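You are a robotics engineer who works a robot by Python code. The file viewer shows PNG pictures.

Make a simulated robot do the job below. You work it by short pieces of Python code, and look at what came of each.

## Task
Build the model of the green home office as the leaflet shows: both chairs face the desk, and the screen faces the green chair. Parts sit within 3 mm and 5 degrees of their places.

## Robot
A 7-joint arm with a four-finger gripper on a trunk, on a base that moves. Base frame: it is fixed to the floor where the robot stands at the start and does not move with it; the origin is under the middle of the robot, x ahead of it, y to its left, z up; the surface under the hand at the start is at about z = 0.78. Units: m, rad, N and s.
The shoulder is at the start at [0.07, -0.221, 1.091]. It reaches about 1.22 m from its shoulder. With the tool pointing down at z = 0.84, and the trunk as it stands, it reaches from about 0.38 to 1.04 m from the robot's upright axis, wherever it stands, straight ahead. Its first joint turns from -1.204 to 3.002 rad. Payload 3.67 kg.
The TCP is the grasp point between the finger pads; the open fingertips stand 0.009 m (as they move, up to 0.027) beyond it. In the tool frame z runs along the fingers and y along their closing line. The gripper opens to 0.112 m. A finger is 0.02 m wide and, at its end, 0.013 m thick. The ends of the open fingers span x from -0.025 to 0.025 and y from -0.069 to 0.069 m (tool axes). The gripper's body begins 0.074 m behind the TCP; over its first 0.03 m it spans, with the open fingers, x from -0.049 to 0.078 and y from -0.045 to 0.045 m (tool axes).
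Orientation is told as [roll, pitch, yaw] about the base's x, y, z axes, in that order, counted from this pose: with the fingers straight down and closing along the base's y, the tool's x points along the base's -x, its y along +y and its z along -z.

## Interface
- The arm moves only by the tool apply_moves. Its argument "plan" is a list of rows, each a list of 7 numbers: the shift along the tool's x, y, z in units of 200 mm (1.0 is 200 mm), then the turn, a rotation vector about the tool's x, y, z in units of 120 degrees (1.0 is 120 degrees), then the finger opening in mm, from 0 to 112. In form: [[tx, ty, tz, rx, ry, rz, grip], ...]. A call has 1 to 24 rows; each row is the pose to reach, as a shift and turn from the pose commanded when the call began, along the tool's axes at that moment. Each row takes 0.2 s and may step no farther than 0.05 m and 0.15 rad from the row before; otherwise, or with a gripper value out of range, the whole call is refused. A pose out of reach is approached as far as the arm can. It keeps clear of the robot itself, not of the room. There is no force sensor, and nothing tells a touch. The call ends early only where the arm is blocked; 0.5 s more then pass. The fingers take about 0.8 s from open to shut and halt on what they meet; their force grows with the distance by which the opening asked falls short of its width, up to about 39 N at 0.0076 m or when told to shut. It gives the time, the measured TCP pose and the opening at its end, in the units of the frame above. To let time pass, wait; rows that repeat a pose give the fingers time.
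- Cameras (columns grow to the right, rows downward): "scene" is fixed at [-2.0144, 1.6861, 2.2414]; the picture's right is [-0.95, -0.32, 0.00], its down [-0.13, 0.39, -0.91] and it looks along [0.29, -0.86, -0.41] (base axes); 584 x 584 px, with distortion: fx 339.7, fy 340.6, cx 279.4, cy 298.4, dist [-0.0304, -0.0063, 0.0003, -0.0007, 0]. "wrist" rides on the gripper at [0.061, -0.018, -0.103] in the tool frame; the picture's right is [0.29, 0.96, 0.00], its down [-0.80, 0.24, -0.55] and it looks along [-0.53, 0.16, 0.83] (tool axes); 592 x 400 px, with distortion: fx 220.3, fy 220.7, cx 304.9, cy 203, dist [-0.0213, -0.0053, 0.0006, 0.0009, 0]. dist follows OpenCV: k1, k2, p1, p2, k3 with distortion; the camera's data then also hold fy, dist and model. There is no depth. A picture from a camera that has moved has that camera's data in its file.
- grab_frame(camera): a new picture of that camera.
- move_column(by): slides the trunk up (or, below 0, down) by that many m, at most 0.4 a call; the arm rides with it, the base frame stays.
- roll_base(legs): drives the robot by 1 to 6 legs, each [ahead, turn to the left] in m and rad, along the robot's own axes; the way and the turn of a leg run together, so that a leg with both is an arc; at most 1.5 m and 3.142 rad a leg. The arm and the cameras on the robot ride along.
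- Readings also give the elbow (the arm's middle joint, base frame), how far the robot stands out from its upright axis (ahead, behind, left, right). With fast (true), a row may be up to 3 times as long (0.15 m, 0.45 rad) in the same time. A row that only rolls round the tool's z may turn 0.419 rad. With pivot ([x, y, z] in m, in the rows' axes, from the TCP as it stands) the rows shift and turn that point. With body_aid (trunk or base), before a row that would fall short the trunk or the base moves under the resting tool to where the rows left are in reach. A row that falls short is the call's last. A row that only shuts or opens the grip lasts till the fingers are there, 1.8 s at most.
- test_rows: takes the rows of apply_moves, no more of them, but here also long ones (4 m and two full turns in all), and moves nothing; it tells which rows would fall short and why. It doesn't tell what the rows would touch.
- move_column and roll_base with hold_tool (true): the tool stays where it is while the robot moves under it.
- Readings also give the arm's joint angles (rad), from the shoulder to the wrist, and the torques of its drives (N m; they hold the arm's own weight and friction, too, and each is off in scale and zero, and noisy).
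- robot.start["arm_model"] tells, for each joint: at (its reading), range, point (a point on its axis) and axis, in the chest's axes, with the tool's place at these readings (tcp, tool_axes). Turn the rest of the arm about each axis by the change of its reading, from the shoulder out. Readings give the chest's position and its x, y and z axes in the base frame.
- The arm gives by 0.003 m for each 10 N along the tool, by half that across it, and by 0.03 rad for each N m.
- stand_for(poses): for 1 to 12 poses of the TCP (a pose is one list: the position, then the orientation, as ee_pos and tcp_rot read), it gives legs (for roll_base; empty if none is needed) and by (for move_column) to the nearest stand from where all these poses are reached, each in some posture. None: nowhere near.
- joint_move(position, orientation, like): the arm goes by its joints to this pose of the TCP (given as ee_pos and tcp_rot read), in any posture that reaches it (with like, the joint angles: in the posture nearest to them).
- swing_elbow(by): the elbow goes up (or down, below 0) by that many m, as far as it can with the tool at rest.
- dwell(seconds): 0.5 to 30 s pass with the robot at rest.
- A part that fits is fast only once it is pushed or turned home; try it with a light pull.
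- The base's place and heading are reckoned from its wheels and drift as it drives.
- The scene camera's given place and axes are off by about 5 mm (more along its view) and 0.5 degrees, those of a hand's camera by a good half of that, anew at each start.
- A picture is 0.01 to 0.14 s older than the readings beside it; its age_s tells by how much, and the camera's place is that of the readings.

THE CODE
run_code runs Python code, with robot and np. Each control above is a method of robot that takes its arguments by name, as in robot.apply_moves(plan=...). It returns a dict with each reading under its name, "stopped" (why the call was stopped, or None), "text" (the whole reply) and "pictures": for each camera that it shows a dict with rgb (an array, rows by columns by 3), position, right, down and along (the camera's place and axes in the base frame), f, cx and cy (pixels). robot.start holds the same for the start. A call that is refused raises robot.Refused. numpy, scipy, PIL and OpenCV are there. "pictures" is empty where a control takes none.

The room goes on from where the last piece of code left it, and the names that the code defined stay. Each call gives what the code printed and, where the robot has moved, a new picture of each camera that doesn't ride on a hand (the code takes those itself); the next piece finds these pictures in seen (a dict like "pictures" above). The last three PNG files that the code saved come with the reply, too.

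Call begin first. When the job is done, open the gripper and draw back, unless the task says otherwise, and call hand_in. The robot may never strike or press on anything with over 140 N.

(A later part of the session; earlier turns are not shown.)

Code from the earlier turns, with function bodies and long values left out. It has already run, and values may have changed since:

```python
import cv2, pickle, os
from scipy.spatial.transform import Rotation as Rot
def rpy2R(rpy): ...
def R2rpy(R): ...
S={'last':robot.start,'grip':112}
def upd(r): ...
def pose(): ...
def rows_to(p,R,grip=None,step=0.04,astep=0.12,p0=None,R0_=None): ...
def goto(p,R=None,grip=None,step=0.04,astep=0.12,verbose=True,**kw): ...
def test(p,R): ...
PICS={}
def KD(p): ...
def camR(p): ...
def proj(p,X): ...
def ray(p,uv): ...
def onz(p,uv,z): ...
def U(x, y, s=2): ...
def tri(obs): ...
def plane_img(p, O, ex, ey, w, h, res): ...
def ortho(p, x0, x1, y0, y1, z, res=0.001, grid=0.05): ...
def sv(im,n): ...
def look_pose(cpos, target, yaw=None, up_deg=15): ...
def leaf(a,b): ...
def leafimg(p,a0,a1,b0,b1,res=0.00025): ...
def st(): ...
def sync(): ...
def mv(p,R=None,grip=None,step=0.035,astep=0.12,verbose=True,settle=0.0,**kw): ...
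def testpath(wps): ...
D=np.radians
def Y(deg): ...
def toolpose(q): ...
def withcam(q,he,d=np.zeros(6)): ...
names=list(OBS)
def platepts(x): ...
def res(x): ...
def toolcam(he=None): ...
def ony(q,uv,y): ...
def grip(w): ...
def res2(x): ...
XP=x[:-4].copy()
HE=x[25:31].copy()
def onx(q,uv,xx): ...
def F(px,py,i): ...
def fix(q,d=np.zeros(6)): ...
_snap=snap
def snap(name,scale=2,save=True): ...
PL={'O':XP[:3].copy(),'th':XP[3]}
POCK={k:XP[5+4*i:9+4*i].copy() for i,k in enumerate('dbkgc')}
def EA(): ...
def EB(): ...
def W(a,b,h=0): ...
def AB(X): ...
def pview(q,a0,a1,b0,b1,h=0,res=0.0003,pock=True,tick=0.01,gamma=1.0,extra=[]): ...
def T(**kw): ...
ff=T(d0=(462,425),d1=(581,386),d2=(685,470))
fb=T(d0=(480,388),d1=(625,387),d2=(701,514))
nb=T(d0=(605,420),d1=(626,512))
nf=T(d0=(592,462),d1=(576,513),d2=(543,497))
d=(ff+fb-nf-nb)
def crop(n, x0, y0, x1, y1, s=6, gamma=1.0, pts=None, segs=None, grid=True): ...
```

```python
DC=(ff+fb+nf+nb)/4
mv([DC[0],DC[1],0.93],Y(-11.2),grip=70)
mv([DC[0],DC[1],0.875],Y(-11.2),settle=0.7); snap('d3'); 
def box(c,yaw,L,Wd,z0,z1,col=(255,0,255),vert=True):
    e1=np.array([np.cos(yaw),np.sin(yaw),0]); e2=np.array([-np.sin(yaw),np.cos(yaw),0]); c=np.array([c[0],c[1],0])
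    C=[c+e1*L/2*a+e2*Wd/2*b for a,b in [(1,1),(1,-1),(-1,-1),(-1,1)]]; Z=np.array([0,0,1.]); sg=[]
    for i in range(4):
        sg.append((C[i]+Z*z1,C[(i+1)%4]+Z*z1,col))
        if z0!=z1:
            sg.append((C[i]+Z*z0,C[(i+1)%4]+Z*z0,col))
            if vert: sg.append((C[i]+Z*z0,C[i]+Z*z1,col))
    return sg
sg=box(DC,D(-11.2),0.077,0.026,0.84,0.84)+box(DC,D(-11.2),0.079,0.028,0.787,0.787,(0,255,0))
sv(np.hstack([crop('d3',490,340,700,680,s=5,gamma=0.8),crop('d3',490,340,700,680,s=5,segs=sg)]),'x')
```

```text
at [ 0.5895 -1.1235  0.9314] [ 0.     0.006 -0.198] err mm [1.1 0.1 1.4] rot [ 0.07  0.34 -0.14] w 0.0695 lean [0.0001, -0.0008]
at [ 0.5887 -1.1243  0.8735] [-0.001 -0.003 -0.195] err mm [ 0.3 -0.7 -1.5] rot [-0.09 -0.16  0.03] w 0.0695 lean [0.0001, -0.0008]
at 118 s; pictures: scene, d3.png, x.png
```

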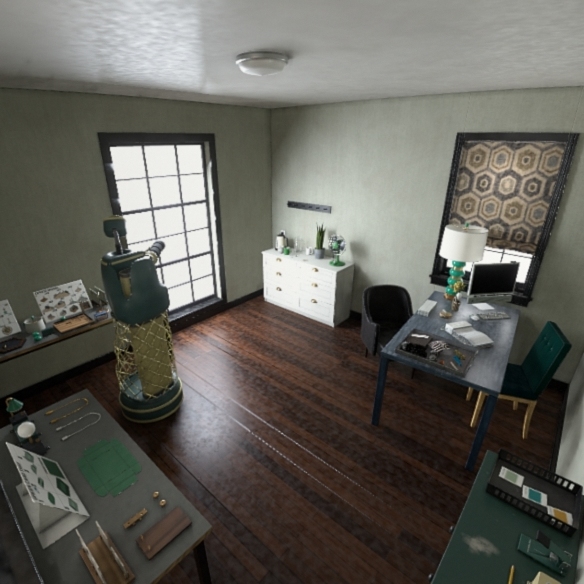

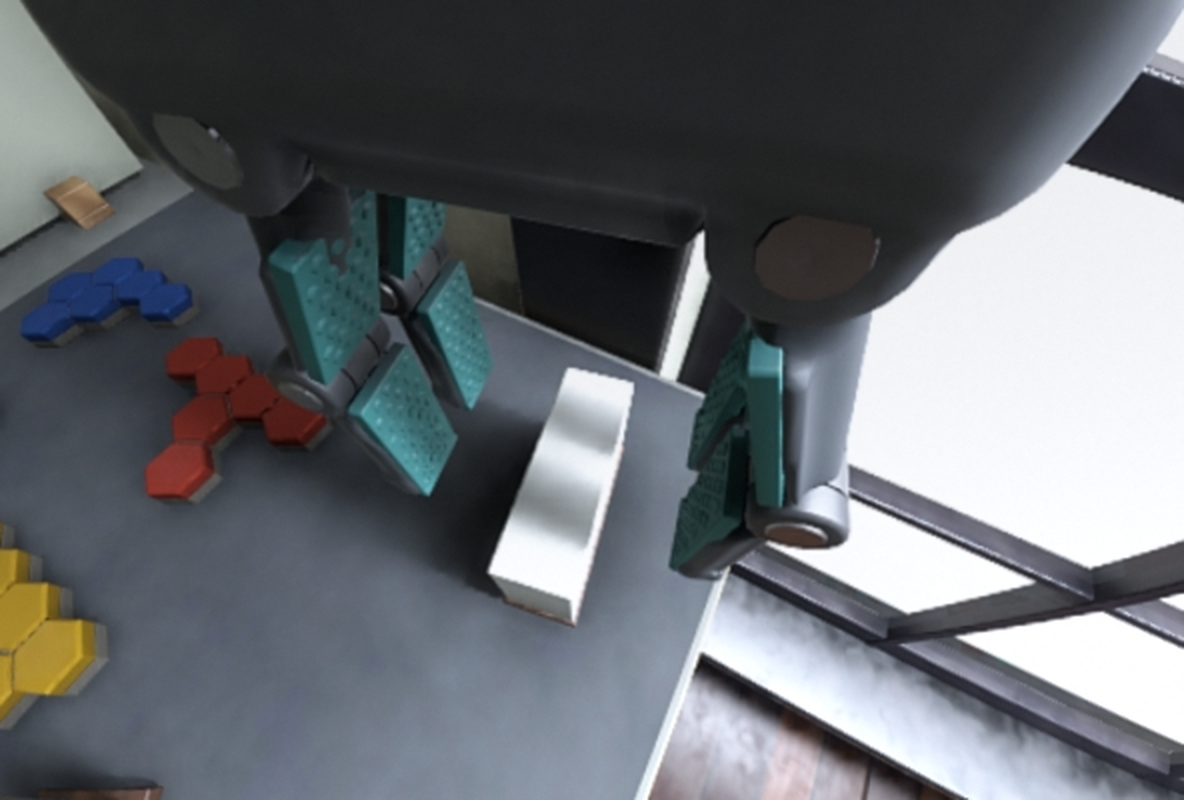

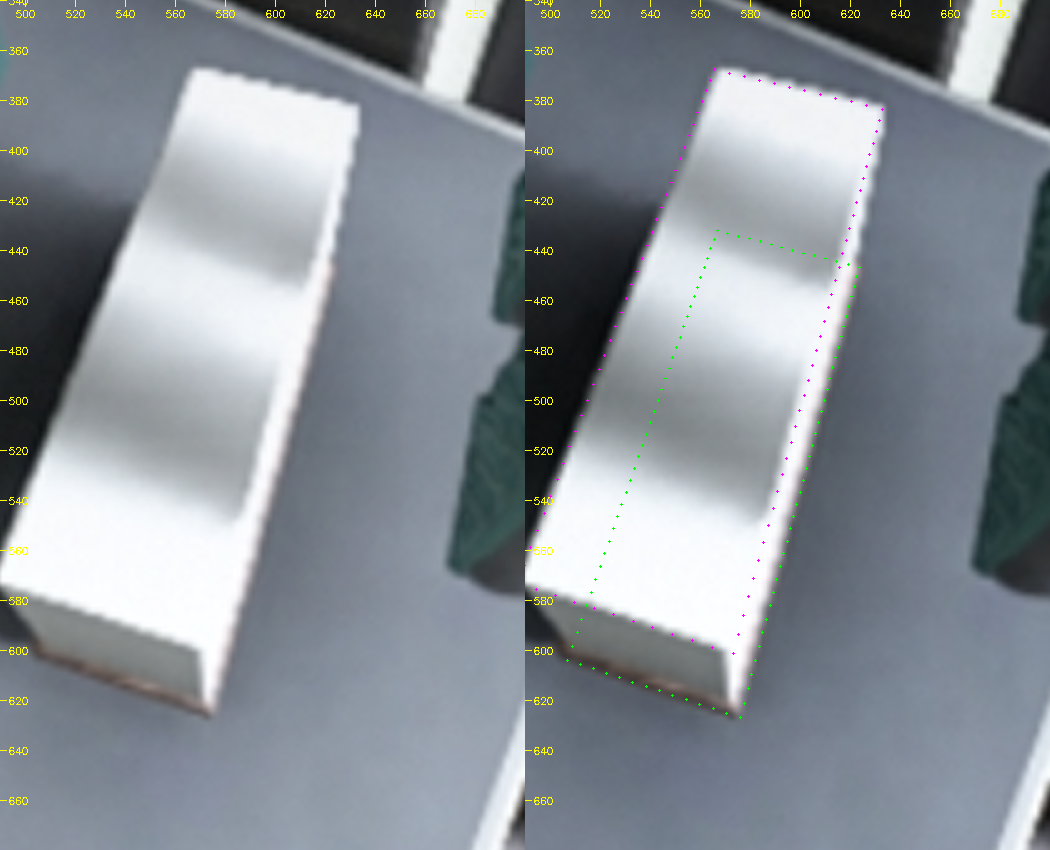

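```python
def close(w_to,w_from=None,rate=4):
    w0=S['grip'] if w_from is None else w_from
    ws=list(np.arange(w0-rate,w_to,-rate))+[w_to]
    ws=[w for w in ws if w-w_to>=3.2 or w==w_to]
    S['grip']=float(w_to); r=upd(robot.apply_moves(plan=[[0,0,0,0,0,0,float(w)] for w in ws][-24:])); r=upd(robot.dwell(seconds=0.6)); print('closed to',w_to,'reads',r['gripper_width'])
grip(42)
mv([DC[0],DC[1]+0.0003,0.845],Y(-11.2),step=0.01,settle=0.5)
close(21); snap('d4',save=False); GR=toolpose(PICS['d4'])
mv([DC[0],DC[1],0.88],step=0.008,settle=0.5); snap('d5')
sv(np.hstack([crop('d4',420,340,700,740,s=4,gamma=0.8,segs=sg),crop('d5',420,340,700,740,s=4,gamma=0.8)]),'x')
```

```text
grip 42 -> 0.0415
at [ 0.5877 -1.1235  0.845 ] [ 0.001 -0.002 -0.195] err mm [-0.7 -0.2  0. ] rot [ 0.03 -0.12  0.03] w 0.0415 lean [0.0001, -0.001]
closed to 21 reads 0.0264
at [ 0.5873 -1.1231  0.8798] [ 0.003 -0.003 -0.195] err mm [-1.1  0.5 -0.2] rot [ 0.14 -0.2   0.03] w 0.0264 lean [0.0001, -0.0009]
at 124 s; pictures: scene, d5.png, x.png
```

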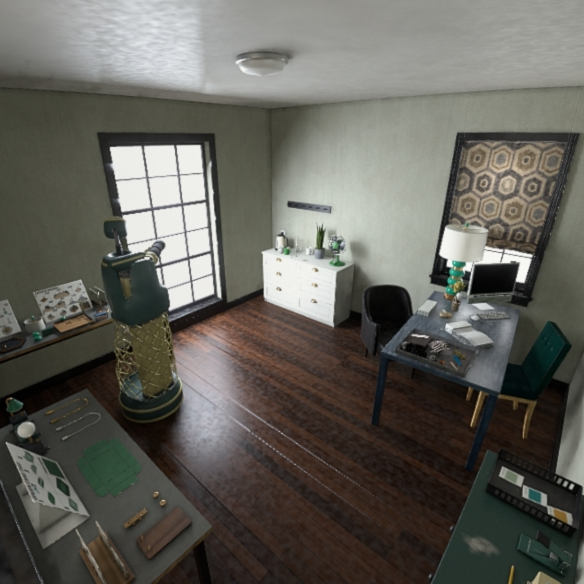

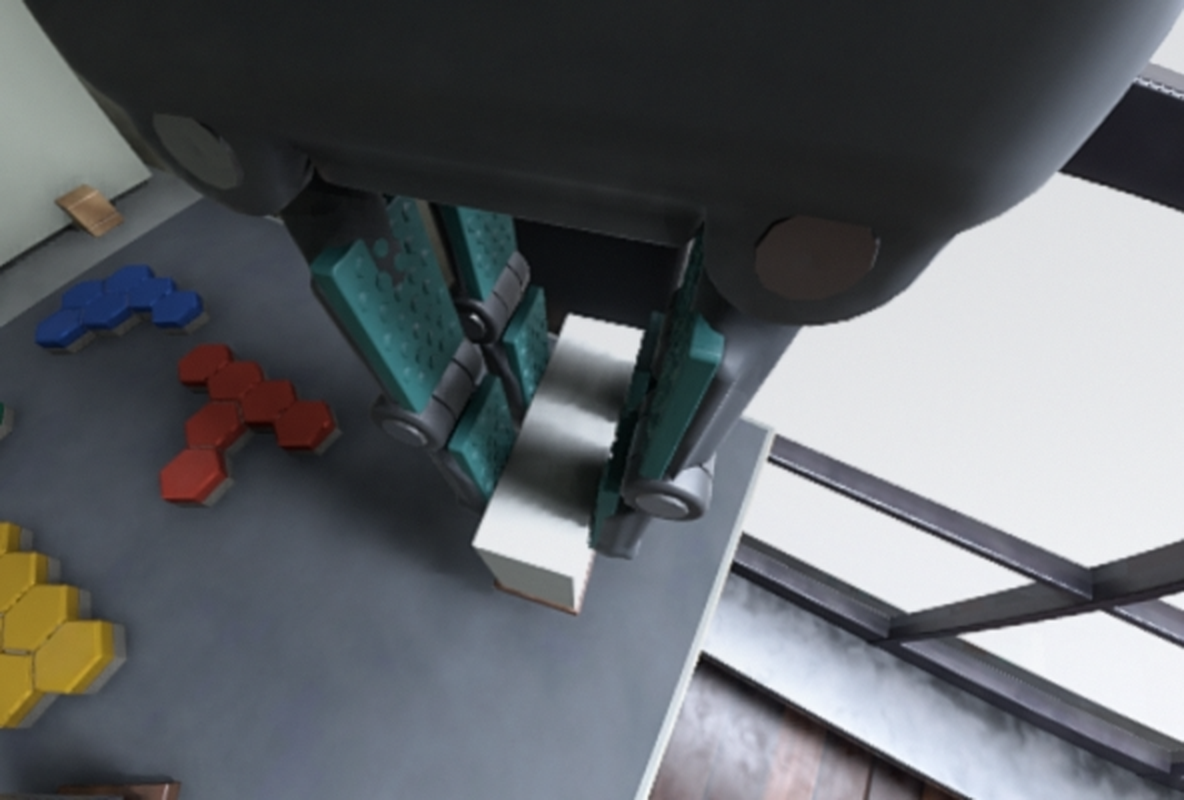

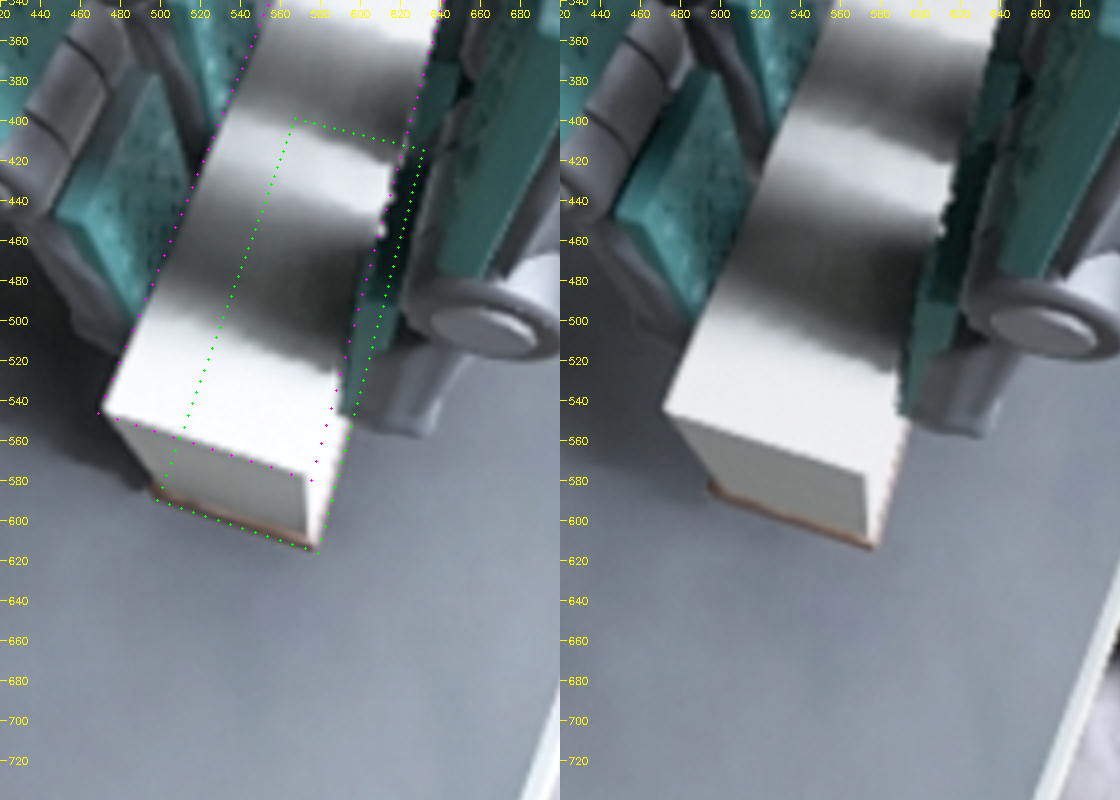

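```python
TC=toolcam()
print(np.round(1000*onz(TC,[U(472,545),U(573,577),U(568,313)],0.005),1))
for z in (0.057,0.061): print(np.round(1000*onz(TC,[U(494,585),U(579,614)],z),1))
print(GR[0])
def pc(k): v=POCK[k]; return (v[0]+v[1])/2,(v[2]+v[3])/2
PY=np.degrees(PL['th'])
tgt=W(*pc('d')); print(tgt,PY)
print(testpath([([0.56,-1.1,1.10],Y(-11)),([0.45,-0.8,1.12],Y(0)),([0.6,-0.3,1.12],Y(40)),(tgt+[0,0,0.25],Y(PY+90)),(tgt+[0,0,0.05],Y(PY+90))]))
```

```text
[[ 37.7  12.3   5. ]
 [ 37.7 -12.4   5. ]
 [-39.1  12.3   5. ]]
[[ 38.4  15.4  57. ]
 [ 38.7 -14.2  57. ]]
[[ 37.9  16.3  61. ]
 [ 38.2 -14.1  61. ]]
[ 0.58807602 -1.12354054  0.84542511]
[ 0.71052518 -0.19577807  0.80426168] -23.08018454862983
([1, 2, 3, 4, 5], 'every row is in reach')
at 124 s; pictures: scene
```

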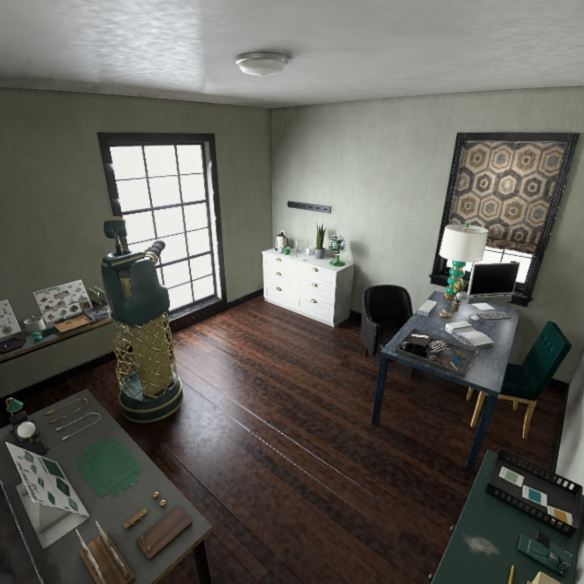

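```python
mv([0.56,-1.1,1.10],Y(-11),verbose=False)
mv([0.45,-0.8,1.12],Y(0),verbose=False)
mv([0.6,-0.3,1.12],Y(40),verbose=False)
a,b=pc('d')
mv(W(a,b-0.04,0.16),Y(PY+90),verbose=False)
mv(W(a,b-0.045,0.085),Y(PY+90),settle=0.8); snap('e0'); st()
sv(pview(PICS['e0'],-0.01,0.21,0.09,0.23,res=0.0002,gamma=0.8),'x')
```

```text
at [ 0.6685 -0.1796  0.8872] [-0.005  0.002  1.171] err mm [-0.6 -1.5 -2.1] rot [-0.22 -0.22  0.17] w 0.0264 lean [0.0003, -0.0001]
q [1.674, -0.194, 1.061, 1.388, -1.356, -1.077, 0.063] elbow [0.4907, -0.568, 1.3308] chest [-0.0356, -0.3286, 1.297] [0.0003, -0.0001, 1.0] base [-0.0364, -0.3278, -0.264] tq [64.36, 1.42, 13.03, -3.73, -0.11, -0.15, 0.0]
at 137 s; pictures: scene, e0.png, x.png
```

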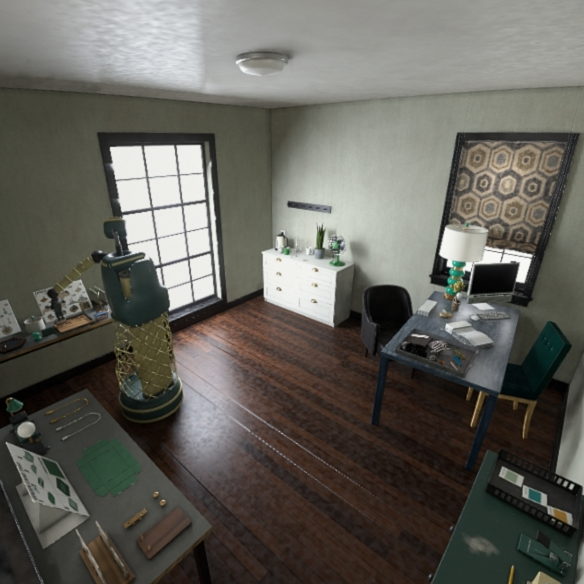

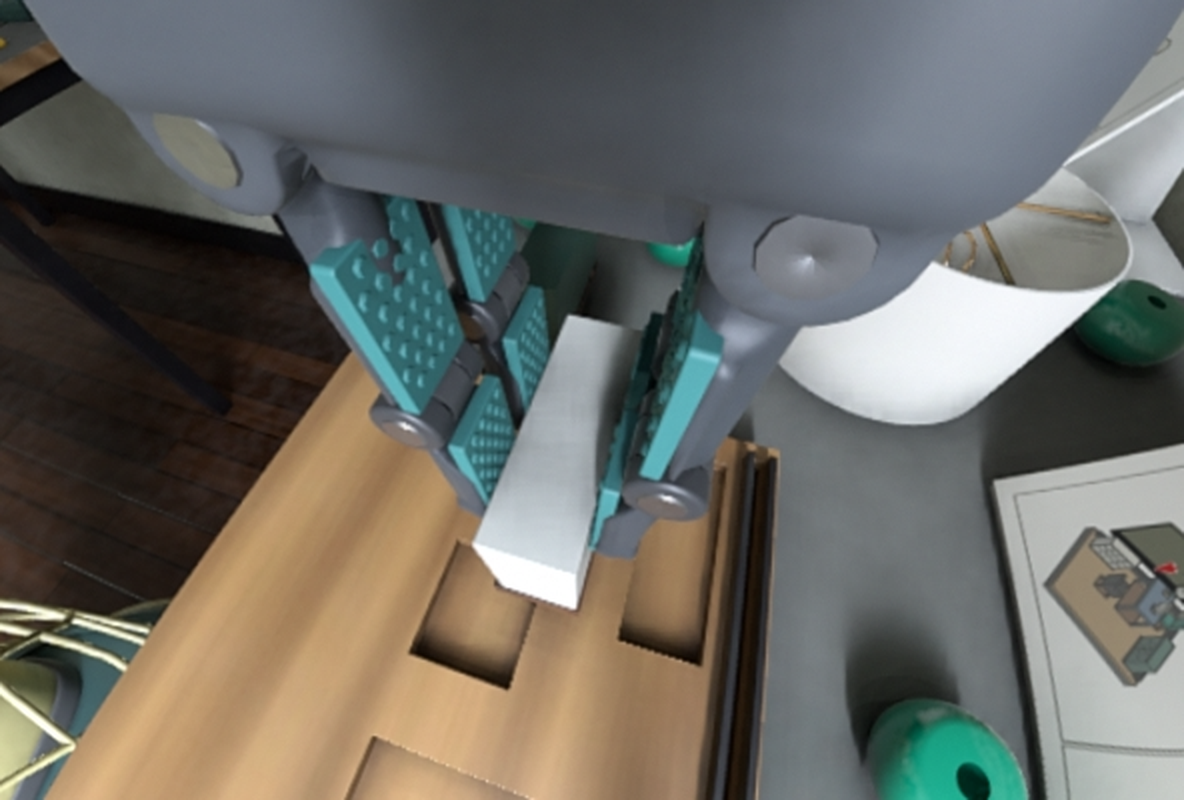

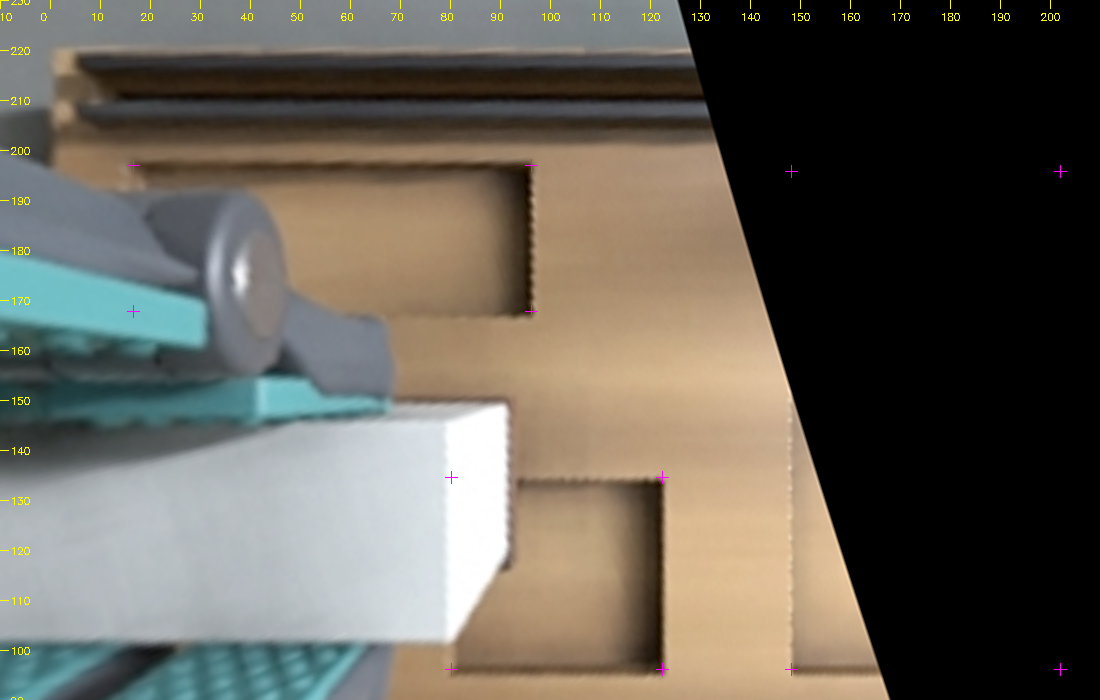

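```python
POCK['d']=np.array([0.0160,0.0964,0.1670,0.1973])
a,b=pc('d')
# in-hand centre (tool): x=-0.7,y=+0.5 -> tool x = +a, tool y = -b
mv(W(a+0.0007,b+0.0005,0.085),Y(PY+90),step=0.02,verbose=False)
mv(W(a+0.0007,b+0.0005,0.0634+0.006),step=0.005,settle=0.8); snap('e1',save=False)
def rect(v,h=0,col=(255,0,255)):
    C=[W(v[0],v[2],h),W(v[1],v[2],h),W(v[1],v[3],h),W(v[0],v[3],h)]; return [(C[i],C[(i+1)%4],col) for i in range(4)]
print(np.round(1000*AB(toolpose(PICS['e1'])[0]),1),a,b)
sv(np.hstack([crop('e1',460,520,640,660,s=7,gamma=0.8),crop('e1',460,520,640,660,s=7,gamma=0.8,segs=rect(POCK['d']))]),'x')
sv(pview(PICS['e1'],0.0,0.16,0.09,0.23,res=0.00015,gamma=0.8),'y')
```

```text
at [ 0.7086 -0.197   0.8729] [-0.005  0.002  1.171] err mm [-2.1 -0.7 -0.8] rot [-0.22 -0.22  0.17] w 0.0264 lean [0.0003, -0.0001]
[ 57.2 181.4  68.3] 0.0562 0.18215
at 141 s; pictures: scene, x.png, y.png
```

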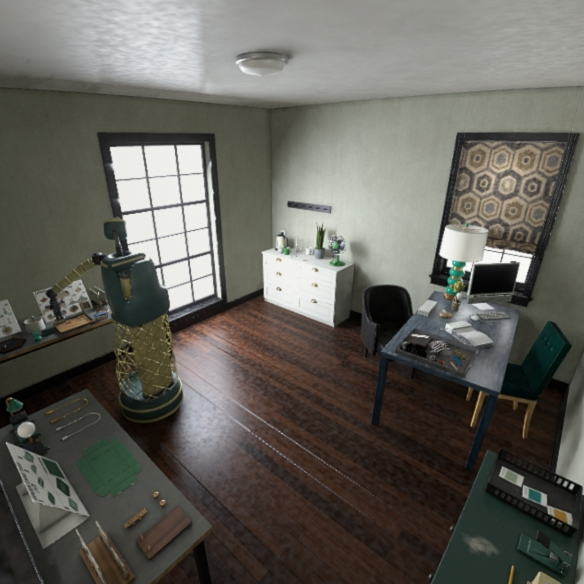

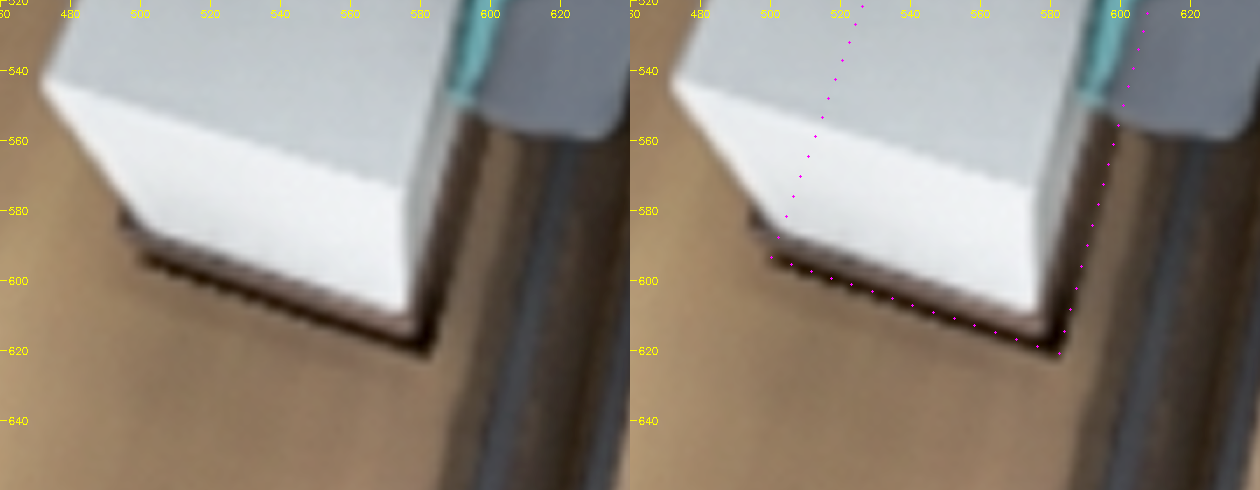

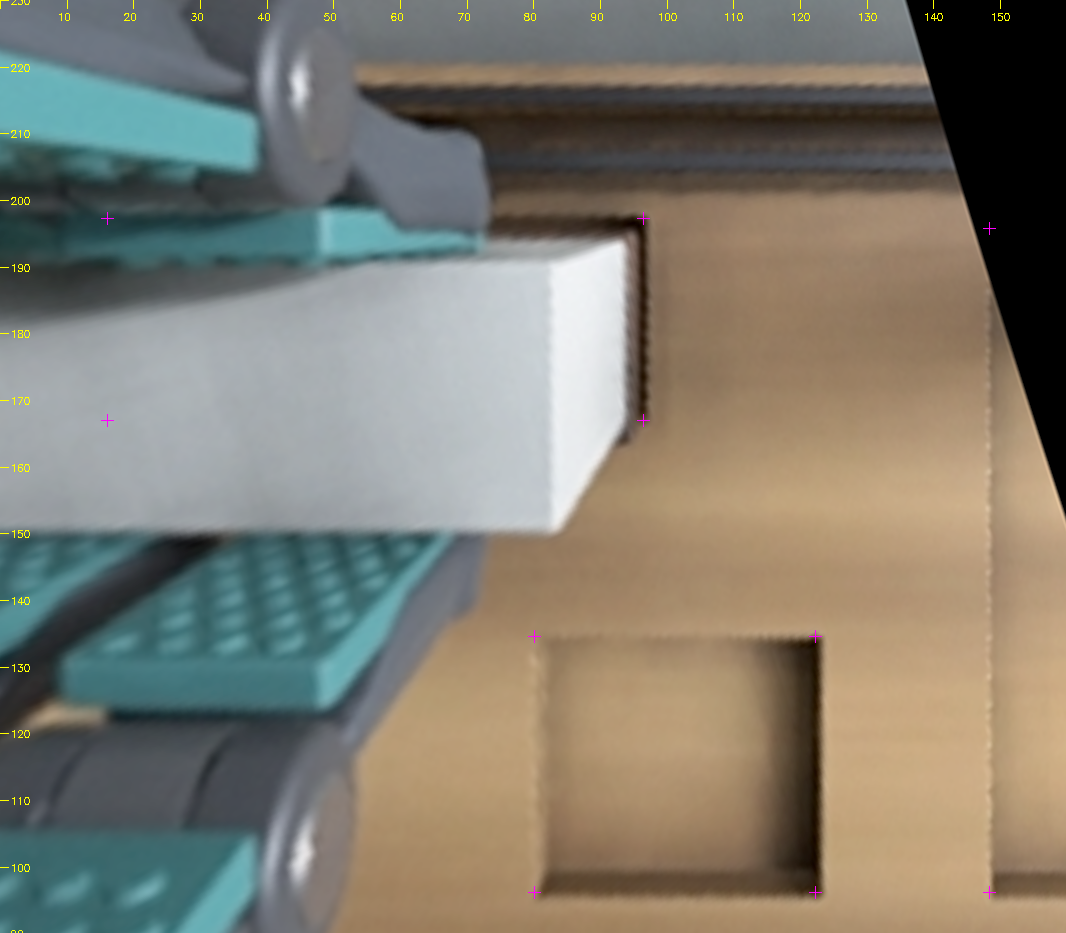

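```python
def nudge(da=0,db=0,dh=0,dyaw=0,step=0.002,settle=0.8,name=None):
    p,R=S['cmd']; R2=Rot.from_euler('z',dyaw,degrees=True).as_matrix()@R
    r=mv(p+(EA()*da+EB()*db+np.array([0,0,dh]))/1000,R2,step=step,settle=settle,verbose=False)
    if name:
        q=snap(name,save=False); tp,tR=toolpose(q)
    else: tp,tR=pose()
    print('cmd',np.round(1000*AB(S['cmd'][0]),1),'meas',np.round(1000*AB(tp),1),'rot',np.round(np.degrees(Rot.from_matrix(tR@R2.T).as_rotvec()),2),'w',r['gripper_width'],'tq',r['joint torques'])
nudge(0,1.5,-3,name='e2')
sv(pview(PICS['e2'],0.06,0.13,0.12,0.21,res=0.0001,gamma=0.7,tick=0.005),'y')
```

```text
cmd [ 56.9 184.2  66.4] meas [ 57.1 184.3  66.7] rot [-0.19 -0.13  0.14] w 0.0264 tq [66.68, 0.79, 12.25, -4.27, -0.1, 0.02, 0.02]
at 142 s; pictures: scene, y.png
```

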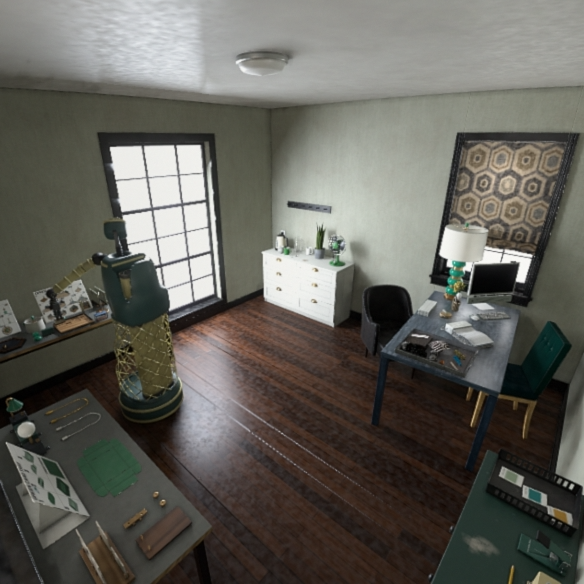

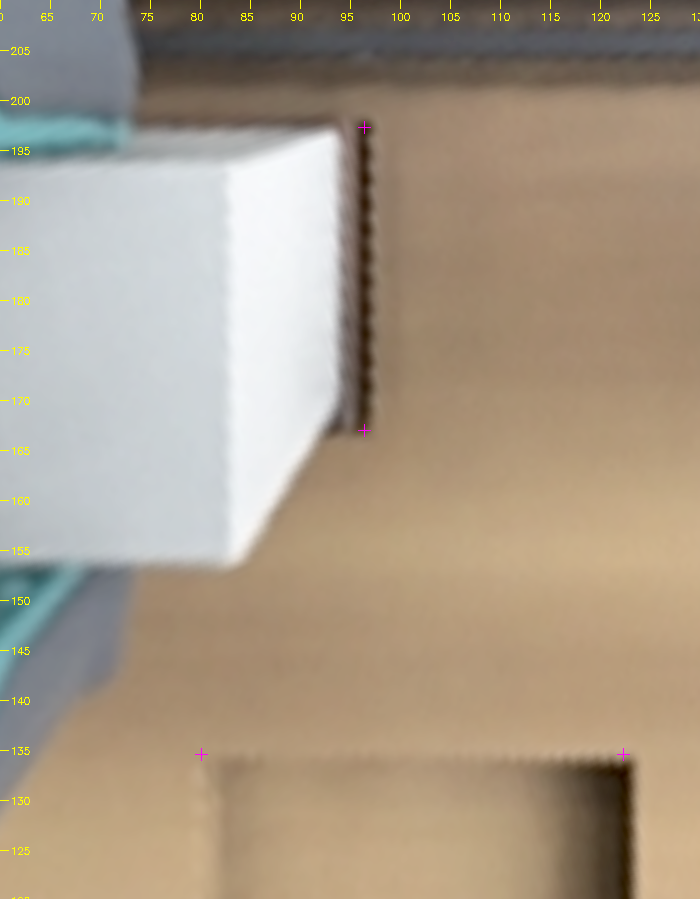

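```python
nudge(0,-1.0,-2,name='e3')
sv(pview(PICS['e3'],0.06,0.13,0.12,0.21,res=0.0001,gamma=0.7,tick=0.005),'y')
```

```text
cmd [ 56.9 183.1  64.4] meas [ 57.1 182.8  63.8] rot [-0.36 -0.18  0.1 ] w 0.0264 tq [66.43, -0.26, 13.0, -3.56, 0.33, 0.43, 0.09]
at 144 s; pictures: scene, y.png
```

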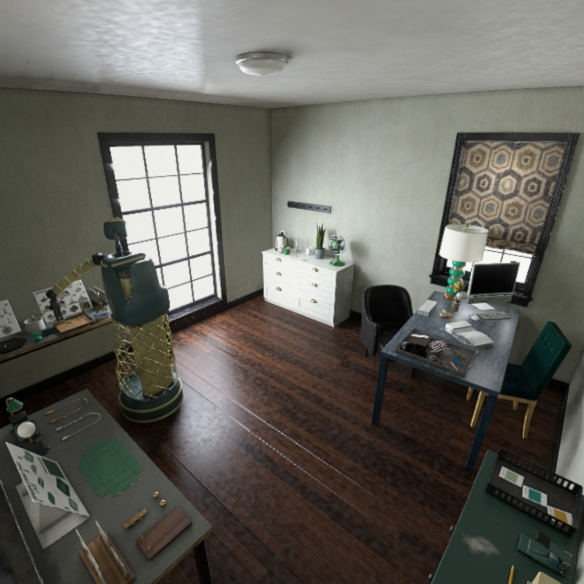

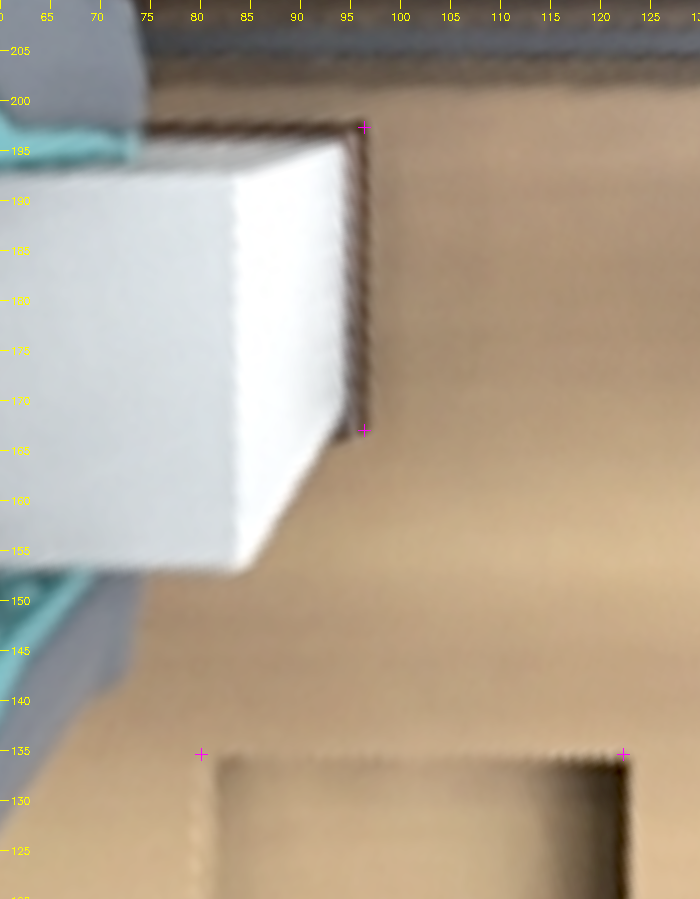

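```python
ims=[]
for i in range(3):
    nudge(0,0,-2,name='e%d'%(4+i))
    ims.append(pview(PICS['e%d'%(4+i)],0.07,0.11,0.13,0.21,res=0.0001,gamma=0.7,tick=0.005))
sv(np.hstack(ims),'y')
```

```text
cmd [ 56.9 183.1  62.4] meas [ 56.8 182.6  62.7] rot [-0.43 -0.18  0.1 ] w 0.0264 tq [65.05, -0.6, 13.2, -3.49, 0.21, 0.77, 0.09]
cmd [ 56.9 183.1  60.4] meas [ 57.  182.5  61.3] rot [-0.44 -0.15  0.14] w 0.0264 tq [65.23, -1.2, 12.88, -3.69, 0.31, 0.73, 0.02]
cmd [ 56.9 183.1  58.4] meas [ 56.8 182.9  59.9] rot [-0.29 -0.19  0.11] w 0.0264 tq [63.46, -0.71, 13.15, -3.33, 0.28, 0.76, 0.04]
at 148 s; pictures: scene, y.png
```

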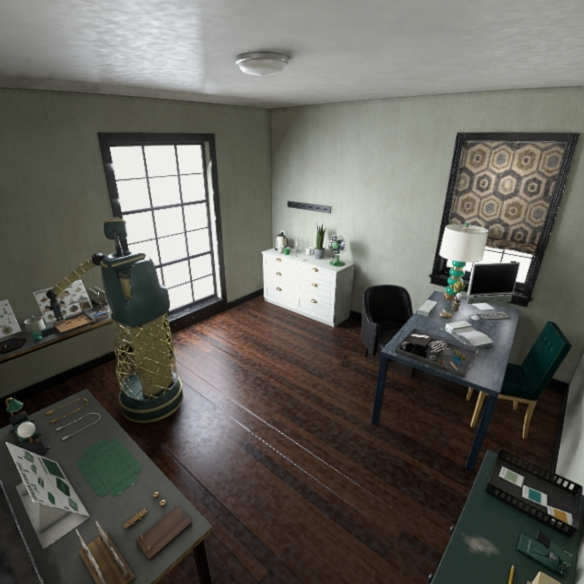

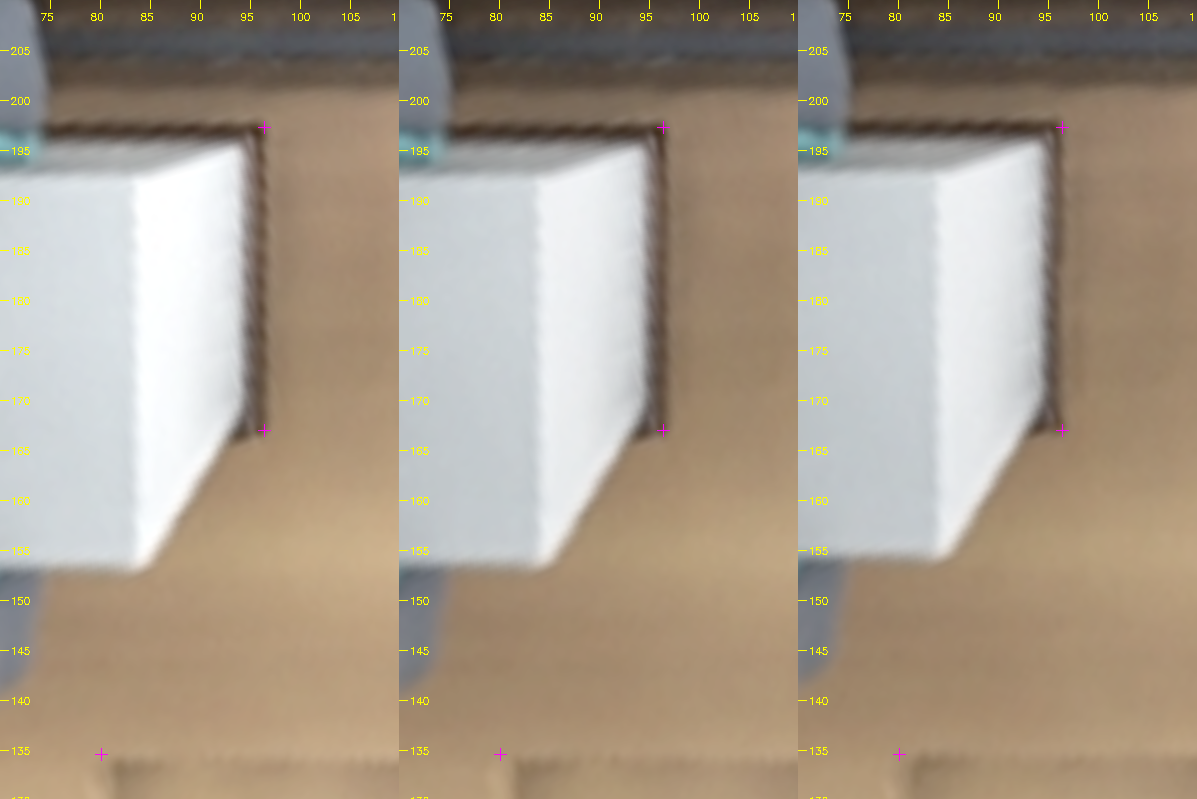

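```python
def shift(n1,n2,box_):
    x0,y0,x1,y1=[int(v/2) for v in box_]
    A=cv2.cvtColor(np.ascontiguousarray(PICS[n1]['rgb'][::-1,::-1]),cv2.COLOR_RGB2GRAY).astype(np.float32); B=cv2.cvtColor(np.ascontiguousarray(PICS[n2]['rgb'][::-1,::-1]),cv2.COLOR_RGB2GRAY).astype(np.float32)
    M=np.array([[1,0,x0],[0,1,y0]],np.float32)
    try: cc,M=cv2.findTransformECC(A[y0:y1,x0:x1],B,M,cv2.MOTION_TRANSLATION,(3,100,1e-6),None,3)
    except Exception as e: return None
    return np.round([M[0,2]-x0,M[1,2]-y0,cc],2)
ims=[]
for i in range(2):
    nudge(0,0,-1.5,name='e%d'%(7+i))
    ims.append(pview(PICS['e%d'%(7+i)],0.07,0.11,0.13,0.21,res=0.0001,gamma=0.7,tick=0.005))
sv(np.hstack(ims),'y')
for i in range(3,9): print(i,shift('e2','e%d'%i,(556,300,610,340)),shift('e2','e%d'%i,(460,526,500,566)))
```

```text
cmd [ 56.9 183.1  56.9] meas [ 57.4 182.3  59.6] rot [-0.13 -0.18  0.11] w 0.0264 tq [61.03, -1.22, 11.86, -2.8, 0.23, 0.82, 0.04]
cmd [ 56.9 183.1  55.4] meas [ 57.4 182.3  59.5] rot [-0.08 -0.12  0.11] w 0.0264 tq [58.8, -1.54, 10.62, -2.55, 0.12, 0.81, 0.01]
3 [0.02 0.01 1.  ] [0.01 0.03 1.  ]
4 [0.01 0.04 1.  ] [ 0.02 -0.01  1.  ]
5 [0.   0.02 1.  ] [ 0.01 -0.03  1.  ]
6 [0.06 0.03 1.  ] [ 0.   -0.01  1.  ]
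7 [0.02 0.03 1.  ] [ 0.01 -0.02  1.  ]
8 [ 0.04 -0.    1.  ] [ 0.05 -0.03  1.  ]
at 151 s; pictures: scene, y.png
```

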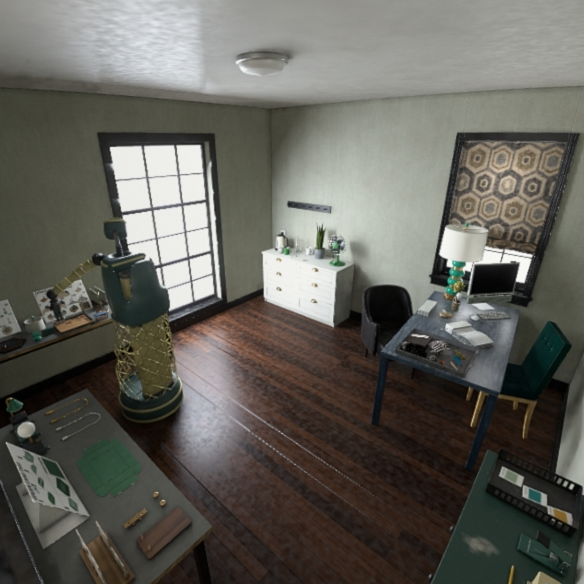

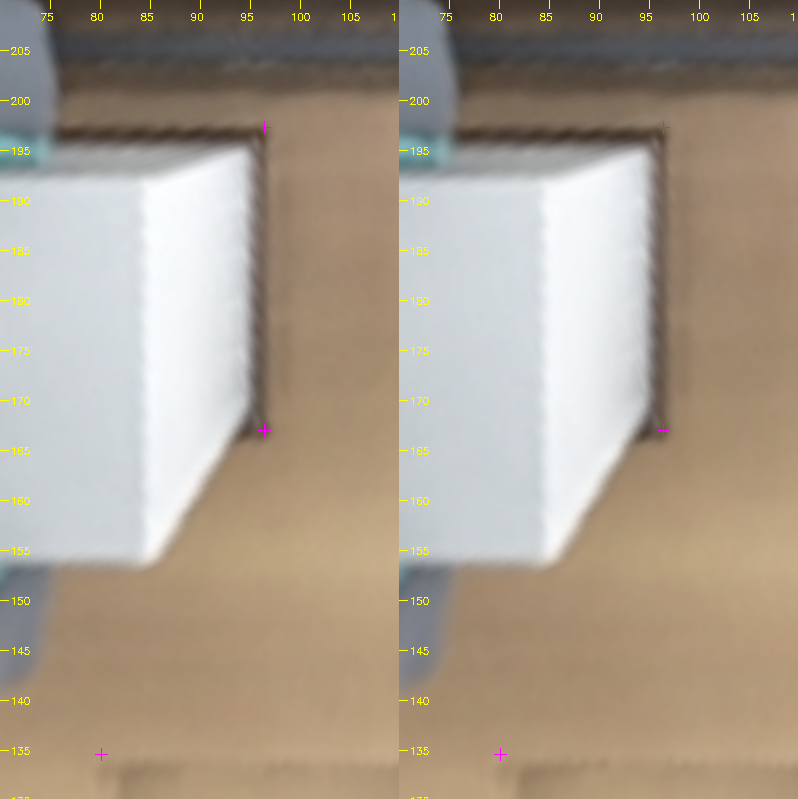

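```python
nudge(0,0,3)
grip(31); grip(45); snap('e9',save=False)
nudge(0,0,70,step=0.015,settle=0)
grip(112)
mv(W(0.07,0.10,0.14),Y(PY),verbose=False)
Rt=Rot.from_euler('z',PY-10,degrees=True).as_matrix()@rpy2R([0,D(-25),0])
mv(W(0.065,0.115,0.065),Rt,settle=0.7); snap('g0')
sv(crop('g0',440,280,760,500,s=7,gamma=0.8),'x')
```

```text
cmd [ 56.9 183.1  58.4] meas [ 58.3 182.6  59.7] rot [-0.25 -0.14  0.12] w 0.0264 tq [63.11, -0.92, 11.9, -3.57, 0.19, 0.57, -0.03]
grip 31 -> 0.0305
grip 45 -> 0.0444
cmd [ 56.9 183.1 128.4] meas [ 58.3 182.4 128.7] rot [-0.14 -0.19  0.12] w 0.0444 tq [65.79, 2.49, 12.55, -4.53, -0.01, -0.13, -0.03]
grip 112 -> 0.1119
at [ 0.6466 -0.178   0.8684] [ 0.004 -0.436 -0.578] err mm [ 1.3 -0.8 -0.9] rot [ 0.18 -0.1   0.06] w 0.1119 lean [0.0003, 0.0]
at 162 s; pictures: scene, g0.png, x.png
```

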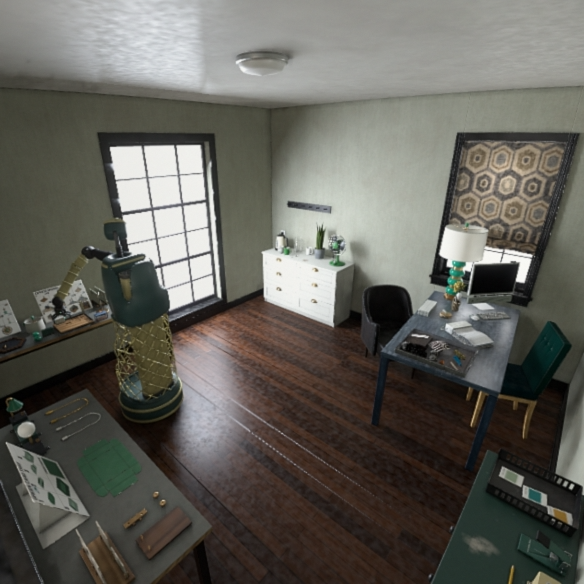

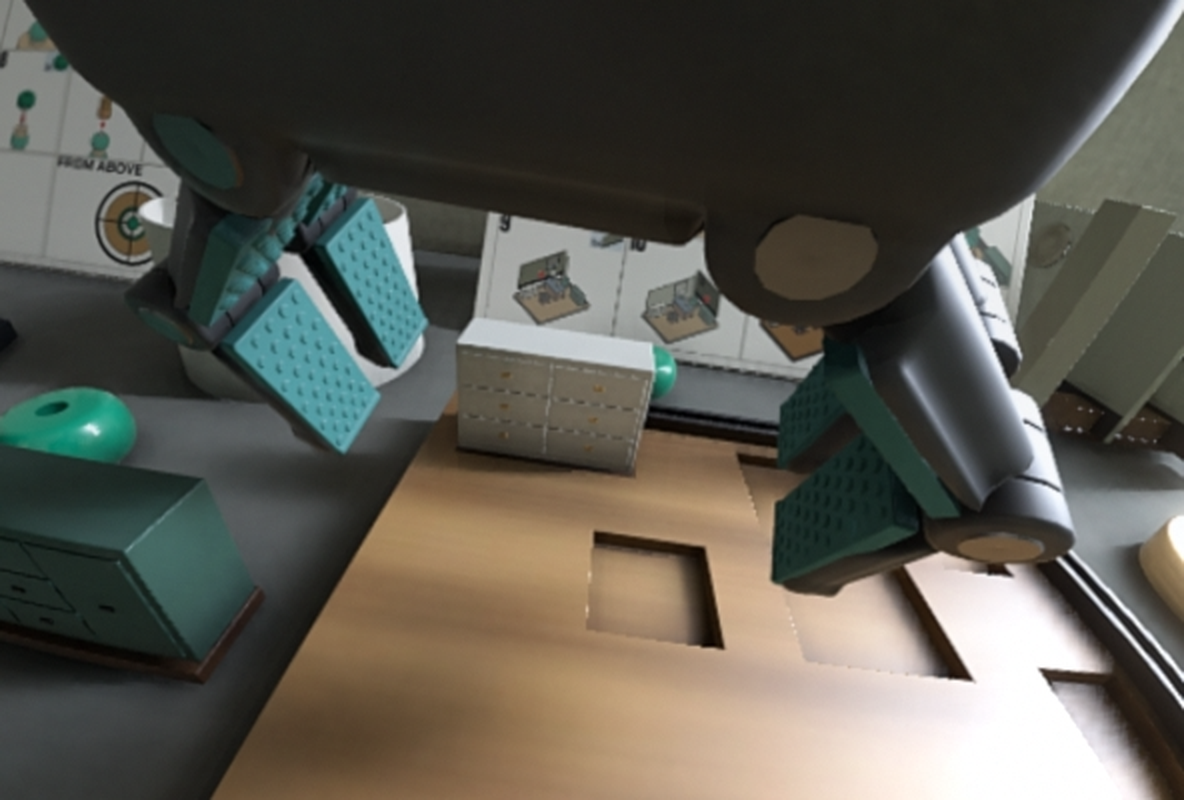

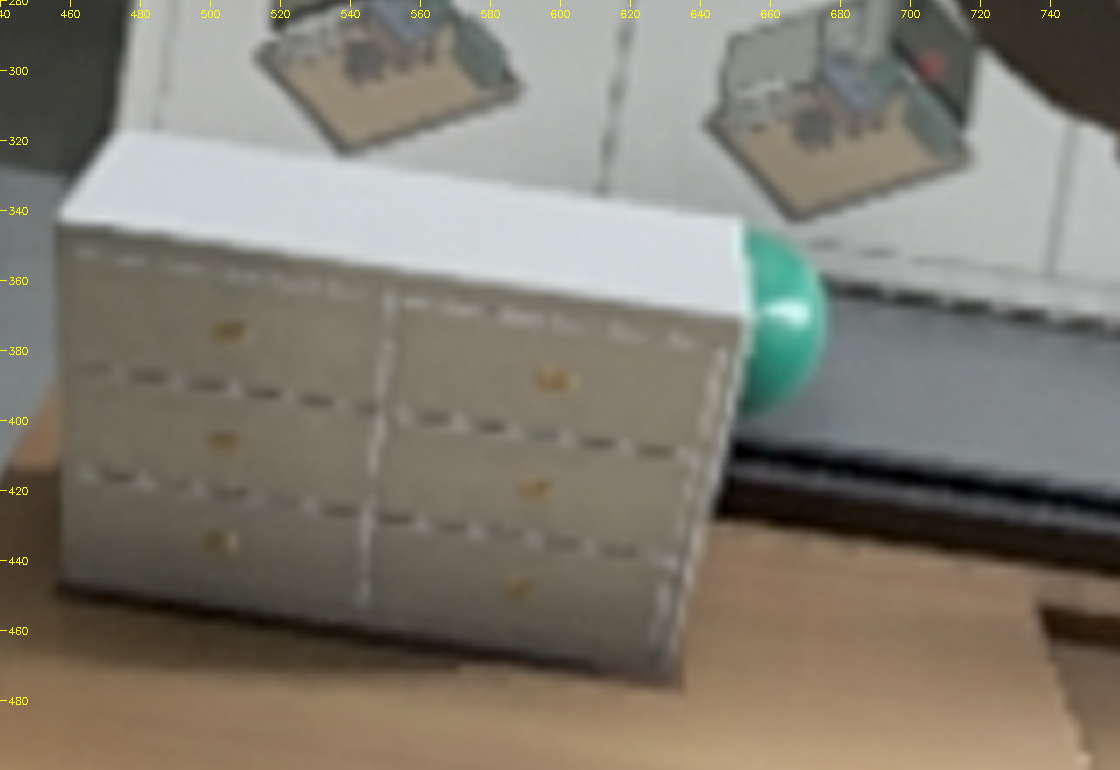

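```python
def onb(q,uv,b):
    d=ray(q,uv); t=(b-(q['position']-PL['O'])@EB())/(d@EB()); return AB(q['position']+d*t[:,None])
def ona(q,uv,a):
    d=ray(q,uv); t=(a-(q['position']-PL['O'])@EA())/(d@EA()); return AB(q['position']+d*t[:,None])
def onh(q,uv,h): return AB(onz(q,uv,PL['O'][2]+h))
g=PICS['g0']
print(np.round(1000*onb(g,[U(456,343),U(654,371),U(457,445),U(546,457),U(631,467)],0.1712),1))
print(np.round(1000*onh(g,[U(456,343),U(654,371),U(475,317),U(652,343)],0.054),1))
print(np.round(1000*onh(g,[U(456,451),U(634,476),U(594,531),U(706,546),U(725,649),U(586,630)],0.0),1))
print('depth',np.round(1000*onb(g,[U(650,538),U(650,549)],0.1346),1))
# cabinet
def TA(**kw):
    X,e=tri([(PICS[n],U(*uv)) for n,uv in kw.items()]); print(np.round(1000*AB(X),1),np.round(X,4),[float(a) for a in e]); return X
TA(g0=(123,551),c0=(250,624),c4=(303,529),c3=(603,307))
TA(g0=(203,478),c0=(265,585),c4=(307,483),c3=(634,318))
TA(c0=(95,630),c4=(181,529)); TA(c0=(117,584),c4=(185,488))
TA(g0=(203,684),c5=(111,535),c3=(598,351))
```

```text
[[ 16.3 171.2  51.3]
 [ 94.  171.2  51.4]
 [ 15.  171.2  -0.1]
 [ 55.7 171.2   0.6]
 [ 93.9 171.2   2. ]]
[[ 18.  166.1  54. ]
 [ 93.1 166.2  54. ]
 [ 17.9 191.9  54. ]
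 [ 93.8 190.8  54. ]]
[[ 15.9 167.    0. ]
 [ 95.6 167.9   0. ]
 [ 79.6 134.1   0. ]
 [122.4 134.7   0. ]
 [122.1  96.    0. ]
 [ 79.2  95.5   0. ]]
depth [[100.9 134.6   0.1]
 [102.2 134.6  -6.1]]
[-34.3  77.6  34.9] [ 0.6498 -0.0712  0.8391] [1.8, 4.8, 1.9, 1.6]
[-36.2 102.5  31.8] [ 0.6735 -0.0792  0.8361] [1.1, 0.5, 0.2, 1.4]
[-113.4   76.6   40.6] [0.6799 0.0019 0.8449] [0.1, 0.1]
[-121.2  100.8   33.4] [ 0.7052 -0.0004  0.8376] [0.4, 0.4]
[-34.6  73.7 -25.4] [ 0.6463 -0.0695  0.7789] [0.5, 0.6, 0.2]
at 162 s; pictures: none, as the robot has not moved
```

```python
mv(W(0.06,0.09,0.16),Y(PY))
print(testpath([(W(0.0,0.09,0.16),Y(PY+90)),(W(-0.077,0.089,0.14),Y(PY+90)),(W(-0.077,0.089,0.08),Y(PY+90)),(W(-0.077,0.089,0.035),Y(PY+90))]))
st()
```

```text
at [ 0.625  -0.1643  0.962 ] [ 0.001 -0.006 -0.401] err mm [ 0.8 -1.5 -2.3] rot [-0.08 -0.34  0.1 ] w 0.1119 lean [0.0001, -0.0001]
([2, 3, 4, 5], 'every row is in reach')
q [1.799, -0.168, 1.138, 1.539, -1.311, -1.121, 1.73] elbow [0.483, -0.5766, 1.3847] chest [-0.0361, -0.3294, 1.2839] [0.0001, -0.0001, 1.0] base [-0.0364, -0.3278, -0.264] tq [60.78, 3.53, 13.06, -4.16, 0.03, -0.12, 0.02]
at 164 s; pictures: scene
```

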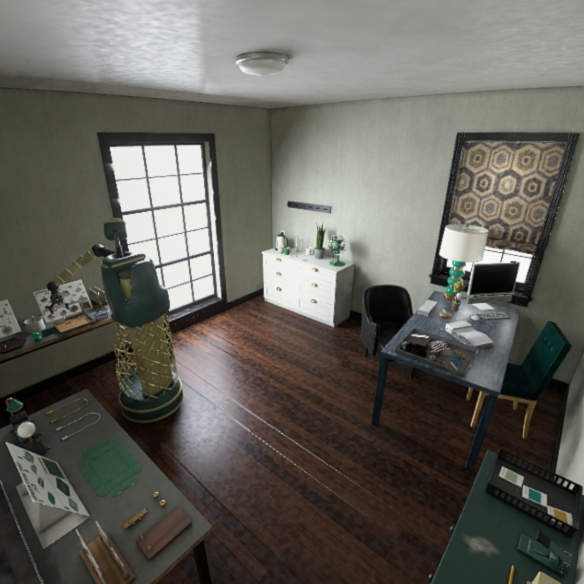

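```python
mv(W(-0.06,0.07,0.13),Y(PY),settle=0.7); snap('h0')
mv(W(-0.06,0.08,0.13),Y(PY+90),grip=70,verbose=False)
mv(W(-0.077,0.089,0.08),Y(PY+90),settle=0.7); snap('h1'); st()
sv(np.hstack([pview(PICS[n],-0.14,-0.01,0.04,0.14,h=0.034,res=0.0002,gamma=0.7) for n in ('h0','h1')]),'x')
```

```text
at [ 0.6538 -0.0457  0.9316] [-0.003 -0.003 -0.401] err mm [ 0.9 -1.1 -2.7] rot [-0.23 -0.09  0.1 ] w 0.1119 lean [0.0002, 0.0001]
at [ 0.6772 -0.0374  0.8826] [0.003 0.001 1.166] err mm [ 0.2 -1.  -1.7] rot [ 0.01  0.18 -0.11] w 0.0701 lean [0.0002, 0.0]
q [1.484, -0.408, 1.232, 1.065, -1.492, -1.265, 0.04] elbow [0.4793, -0.4531, 1.2459] chest [-0.0362, -0.3293, 1.2974] [0.0002, 0.0, 1.0] base [-0.0364, -0.3278, -0.264] tq [59.97, -3.07, 12.24, -1.46, -0.21, 0.02, 0.02]
at 170 s; pictures: scene, h0.png, h1.png, x.png
```

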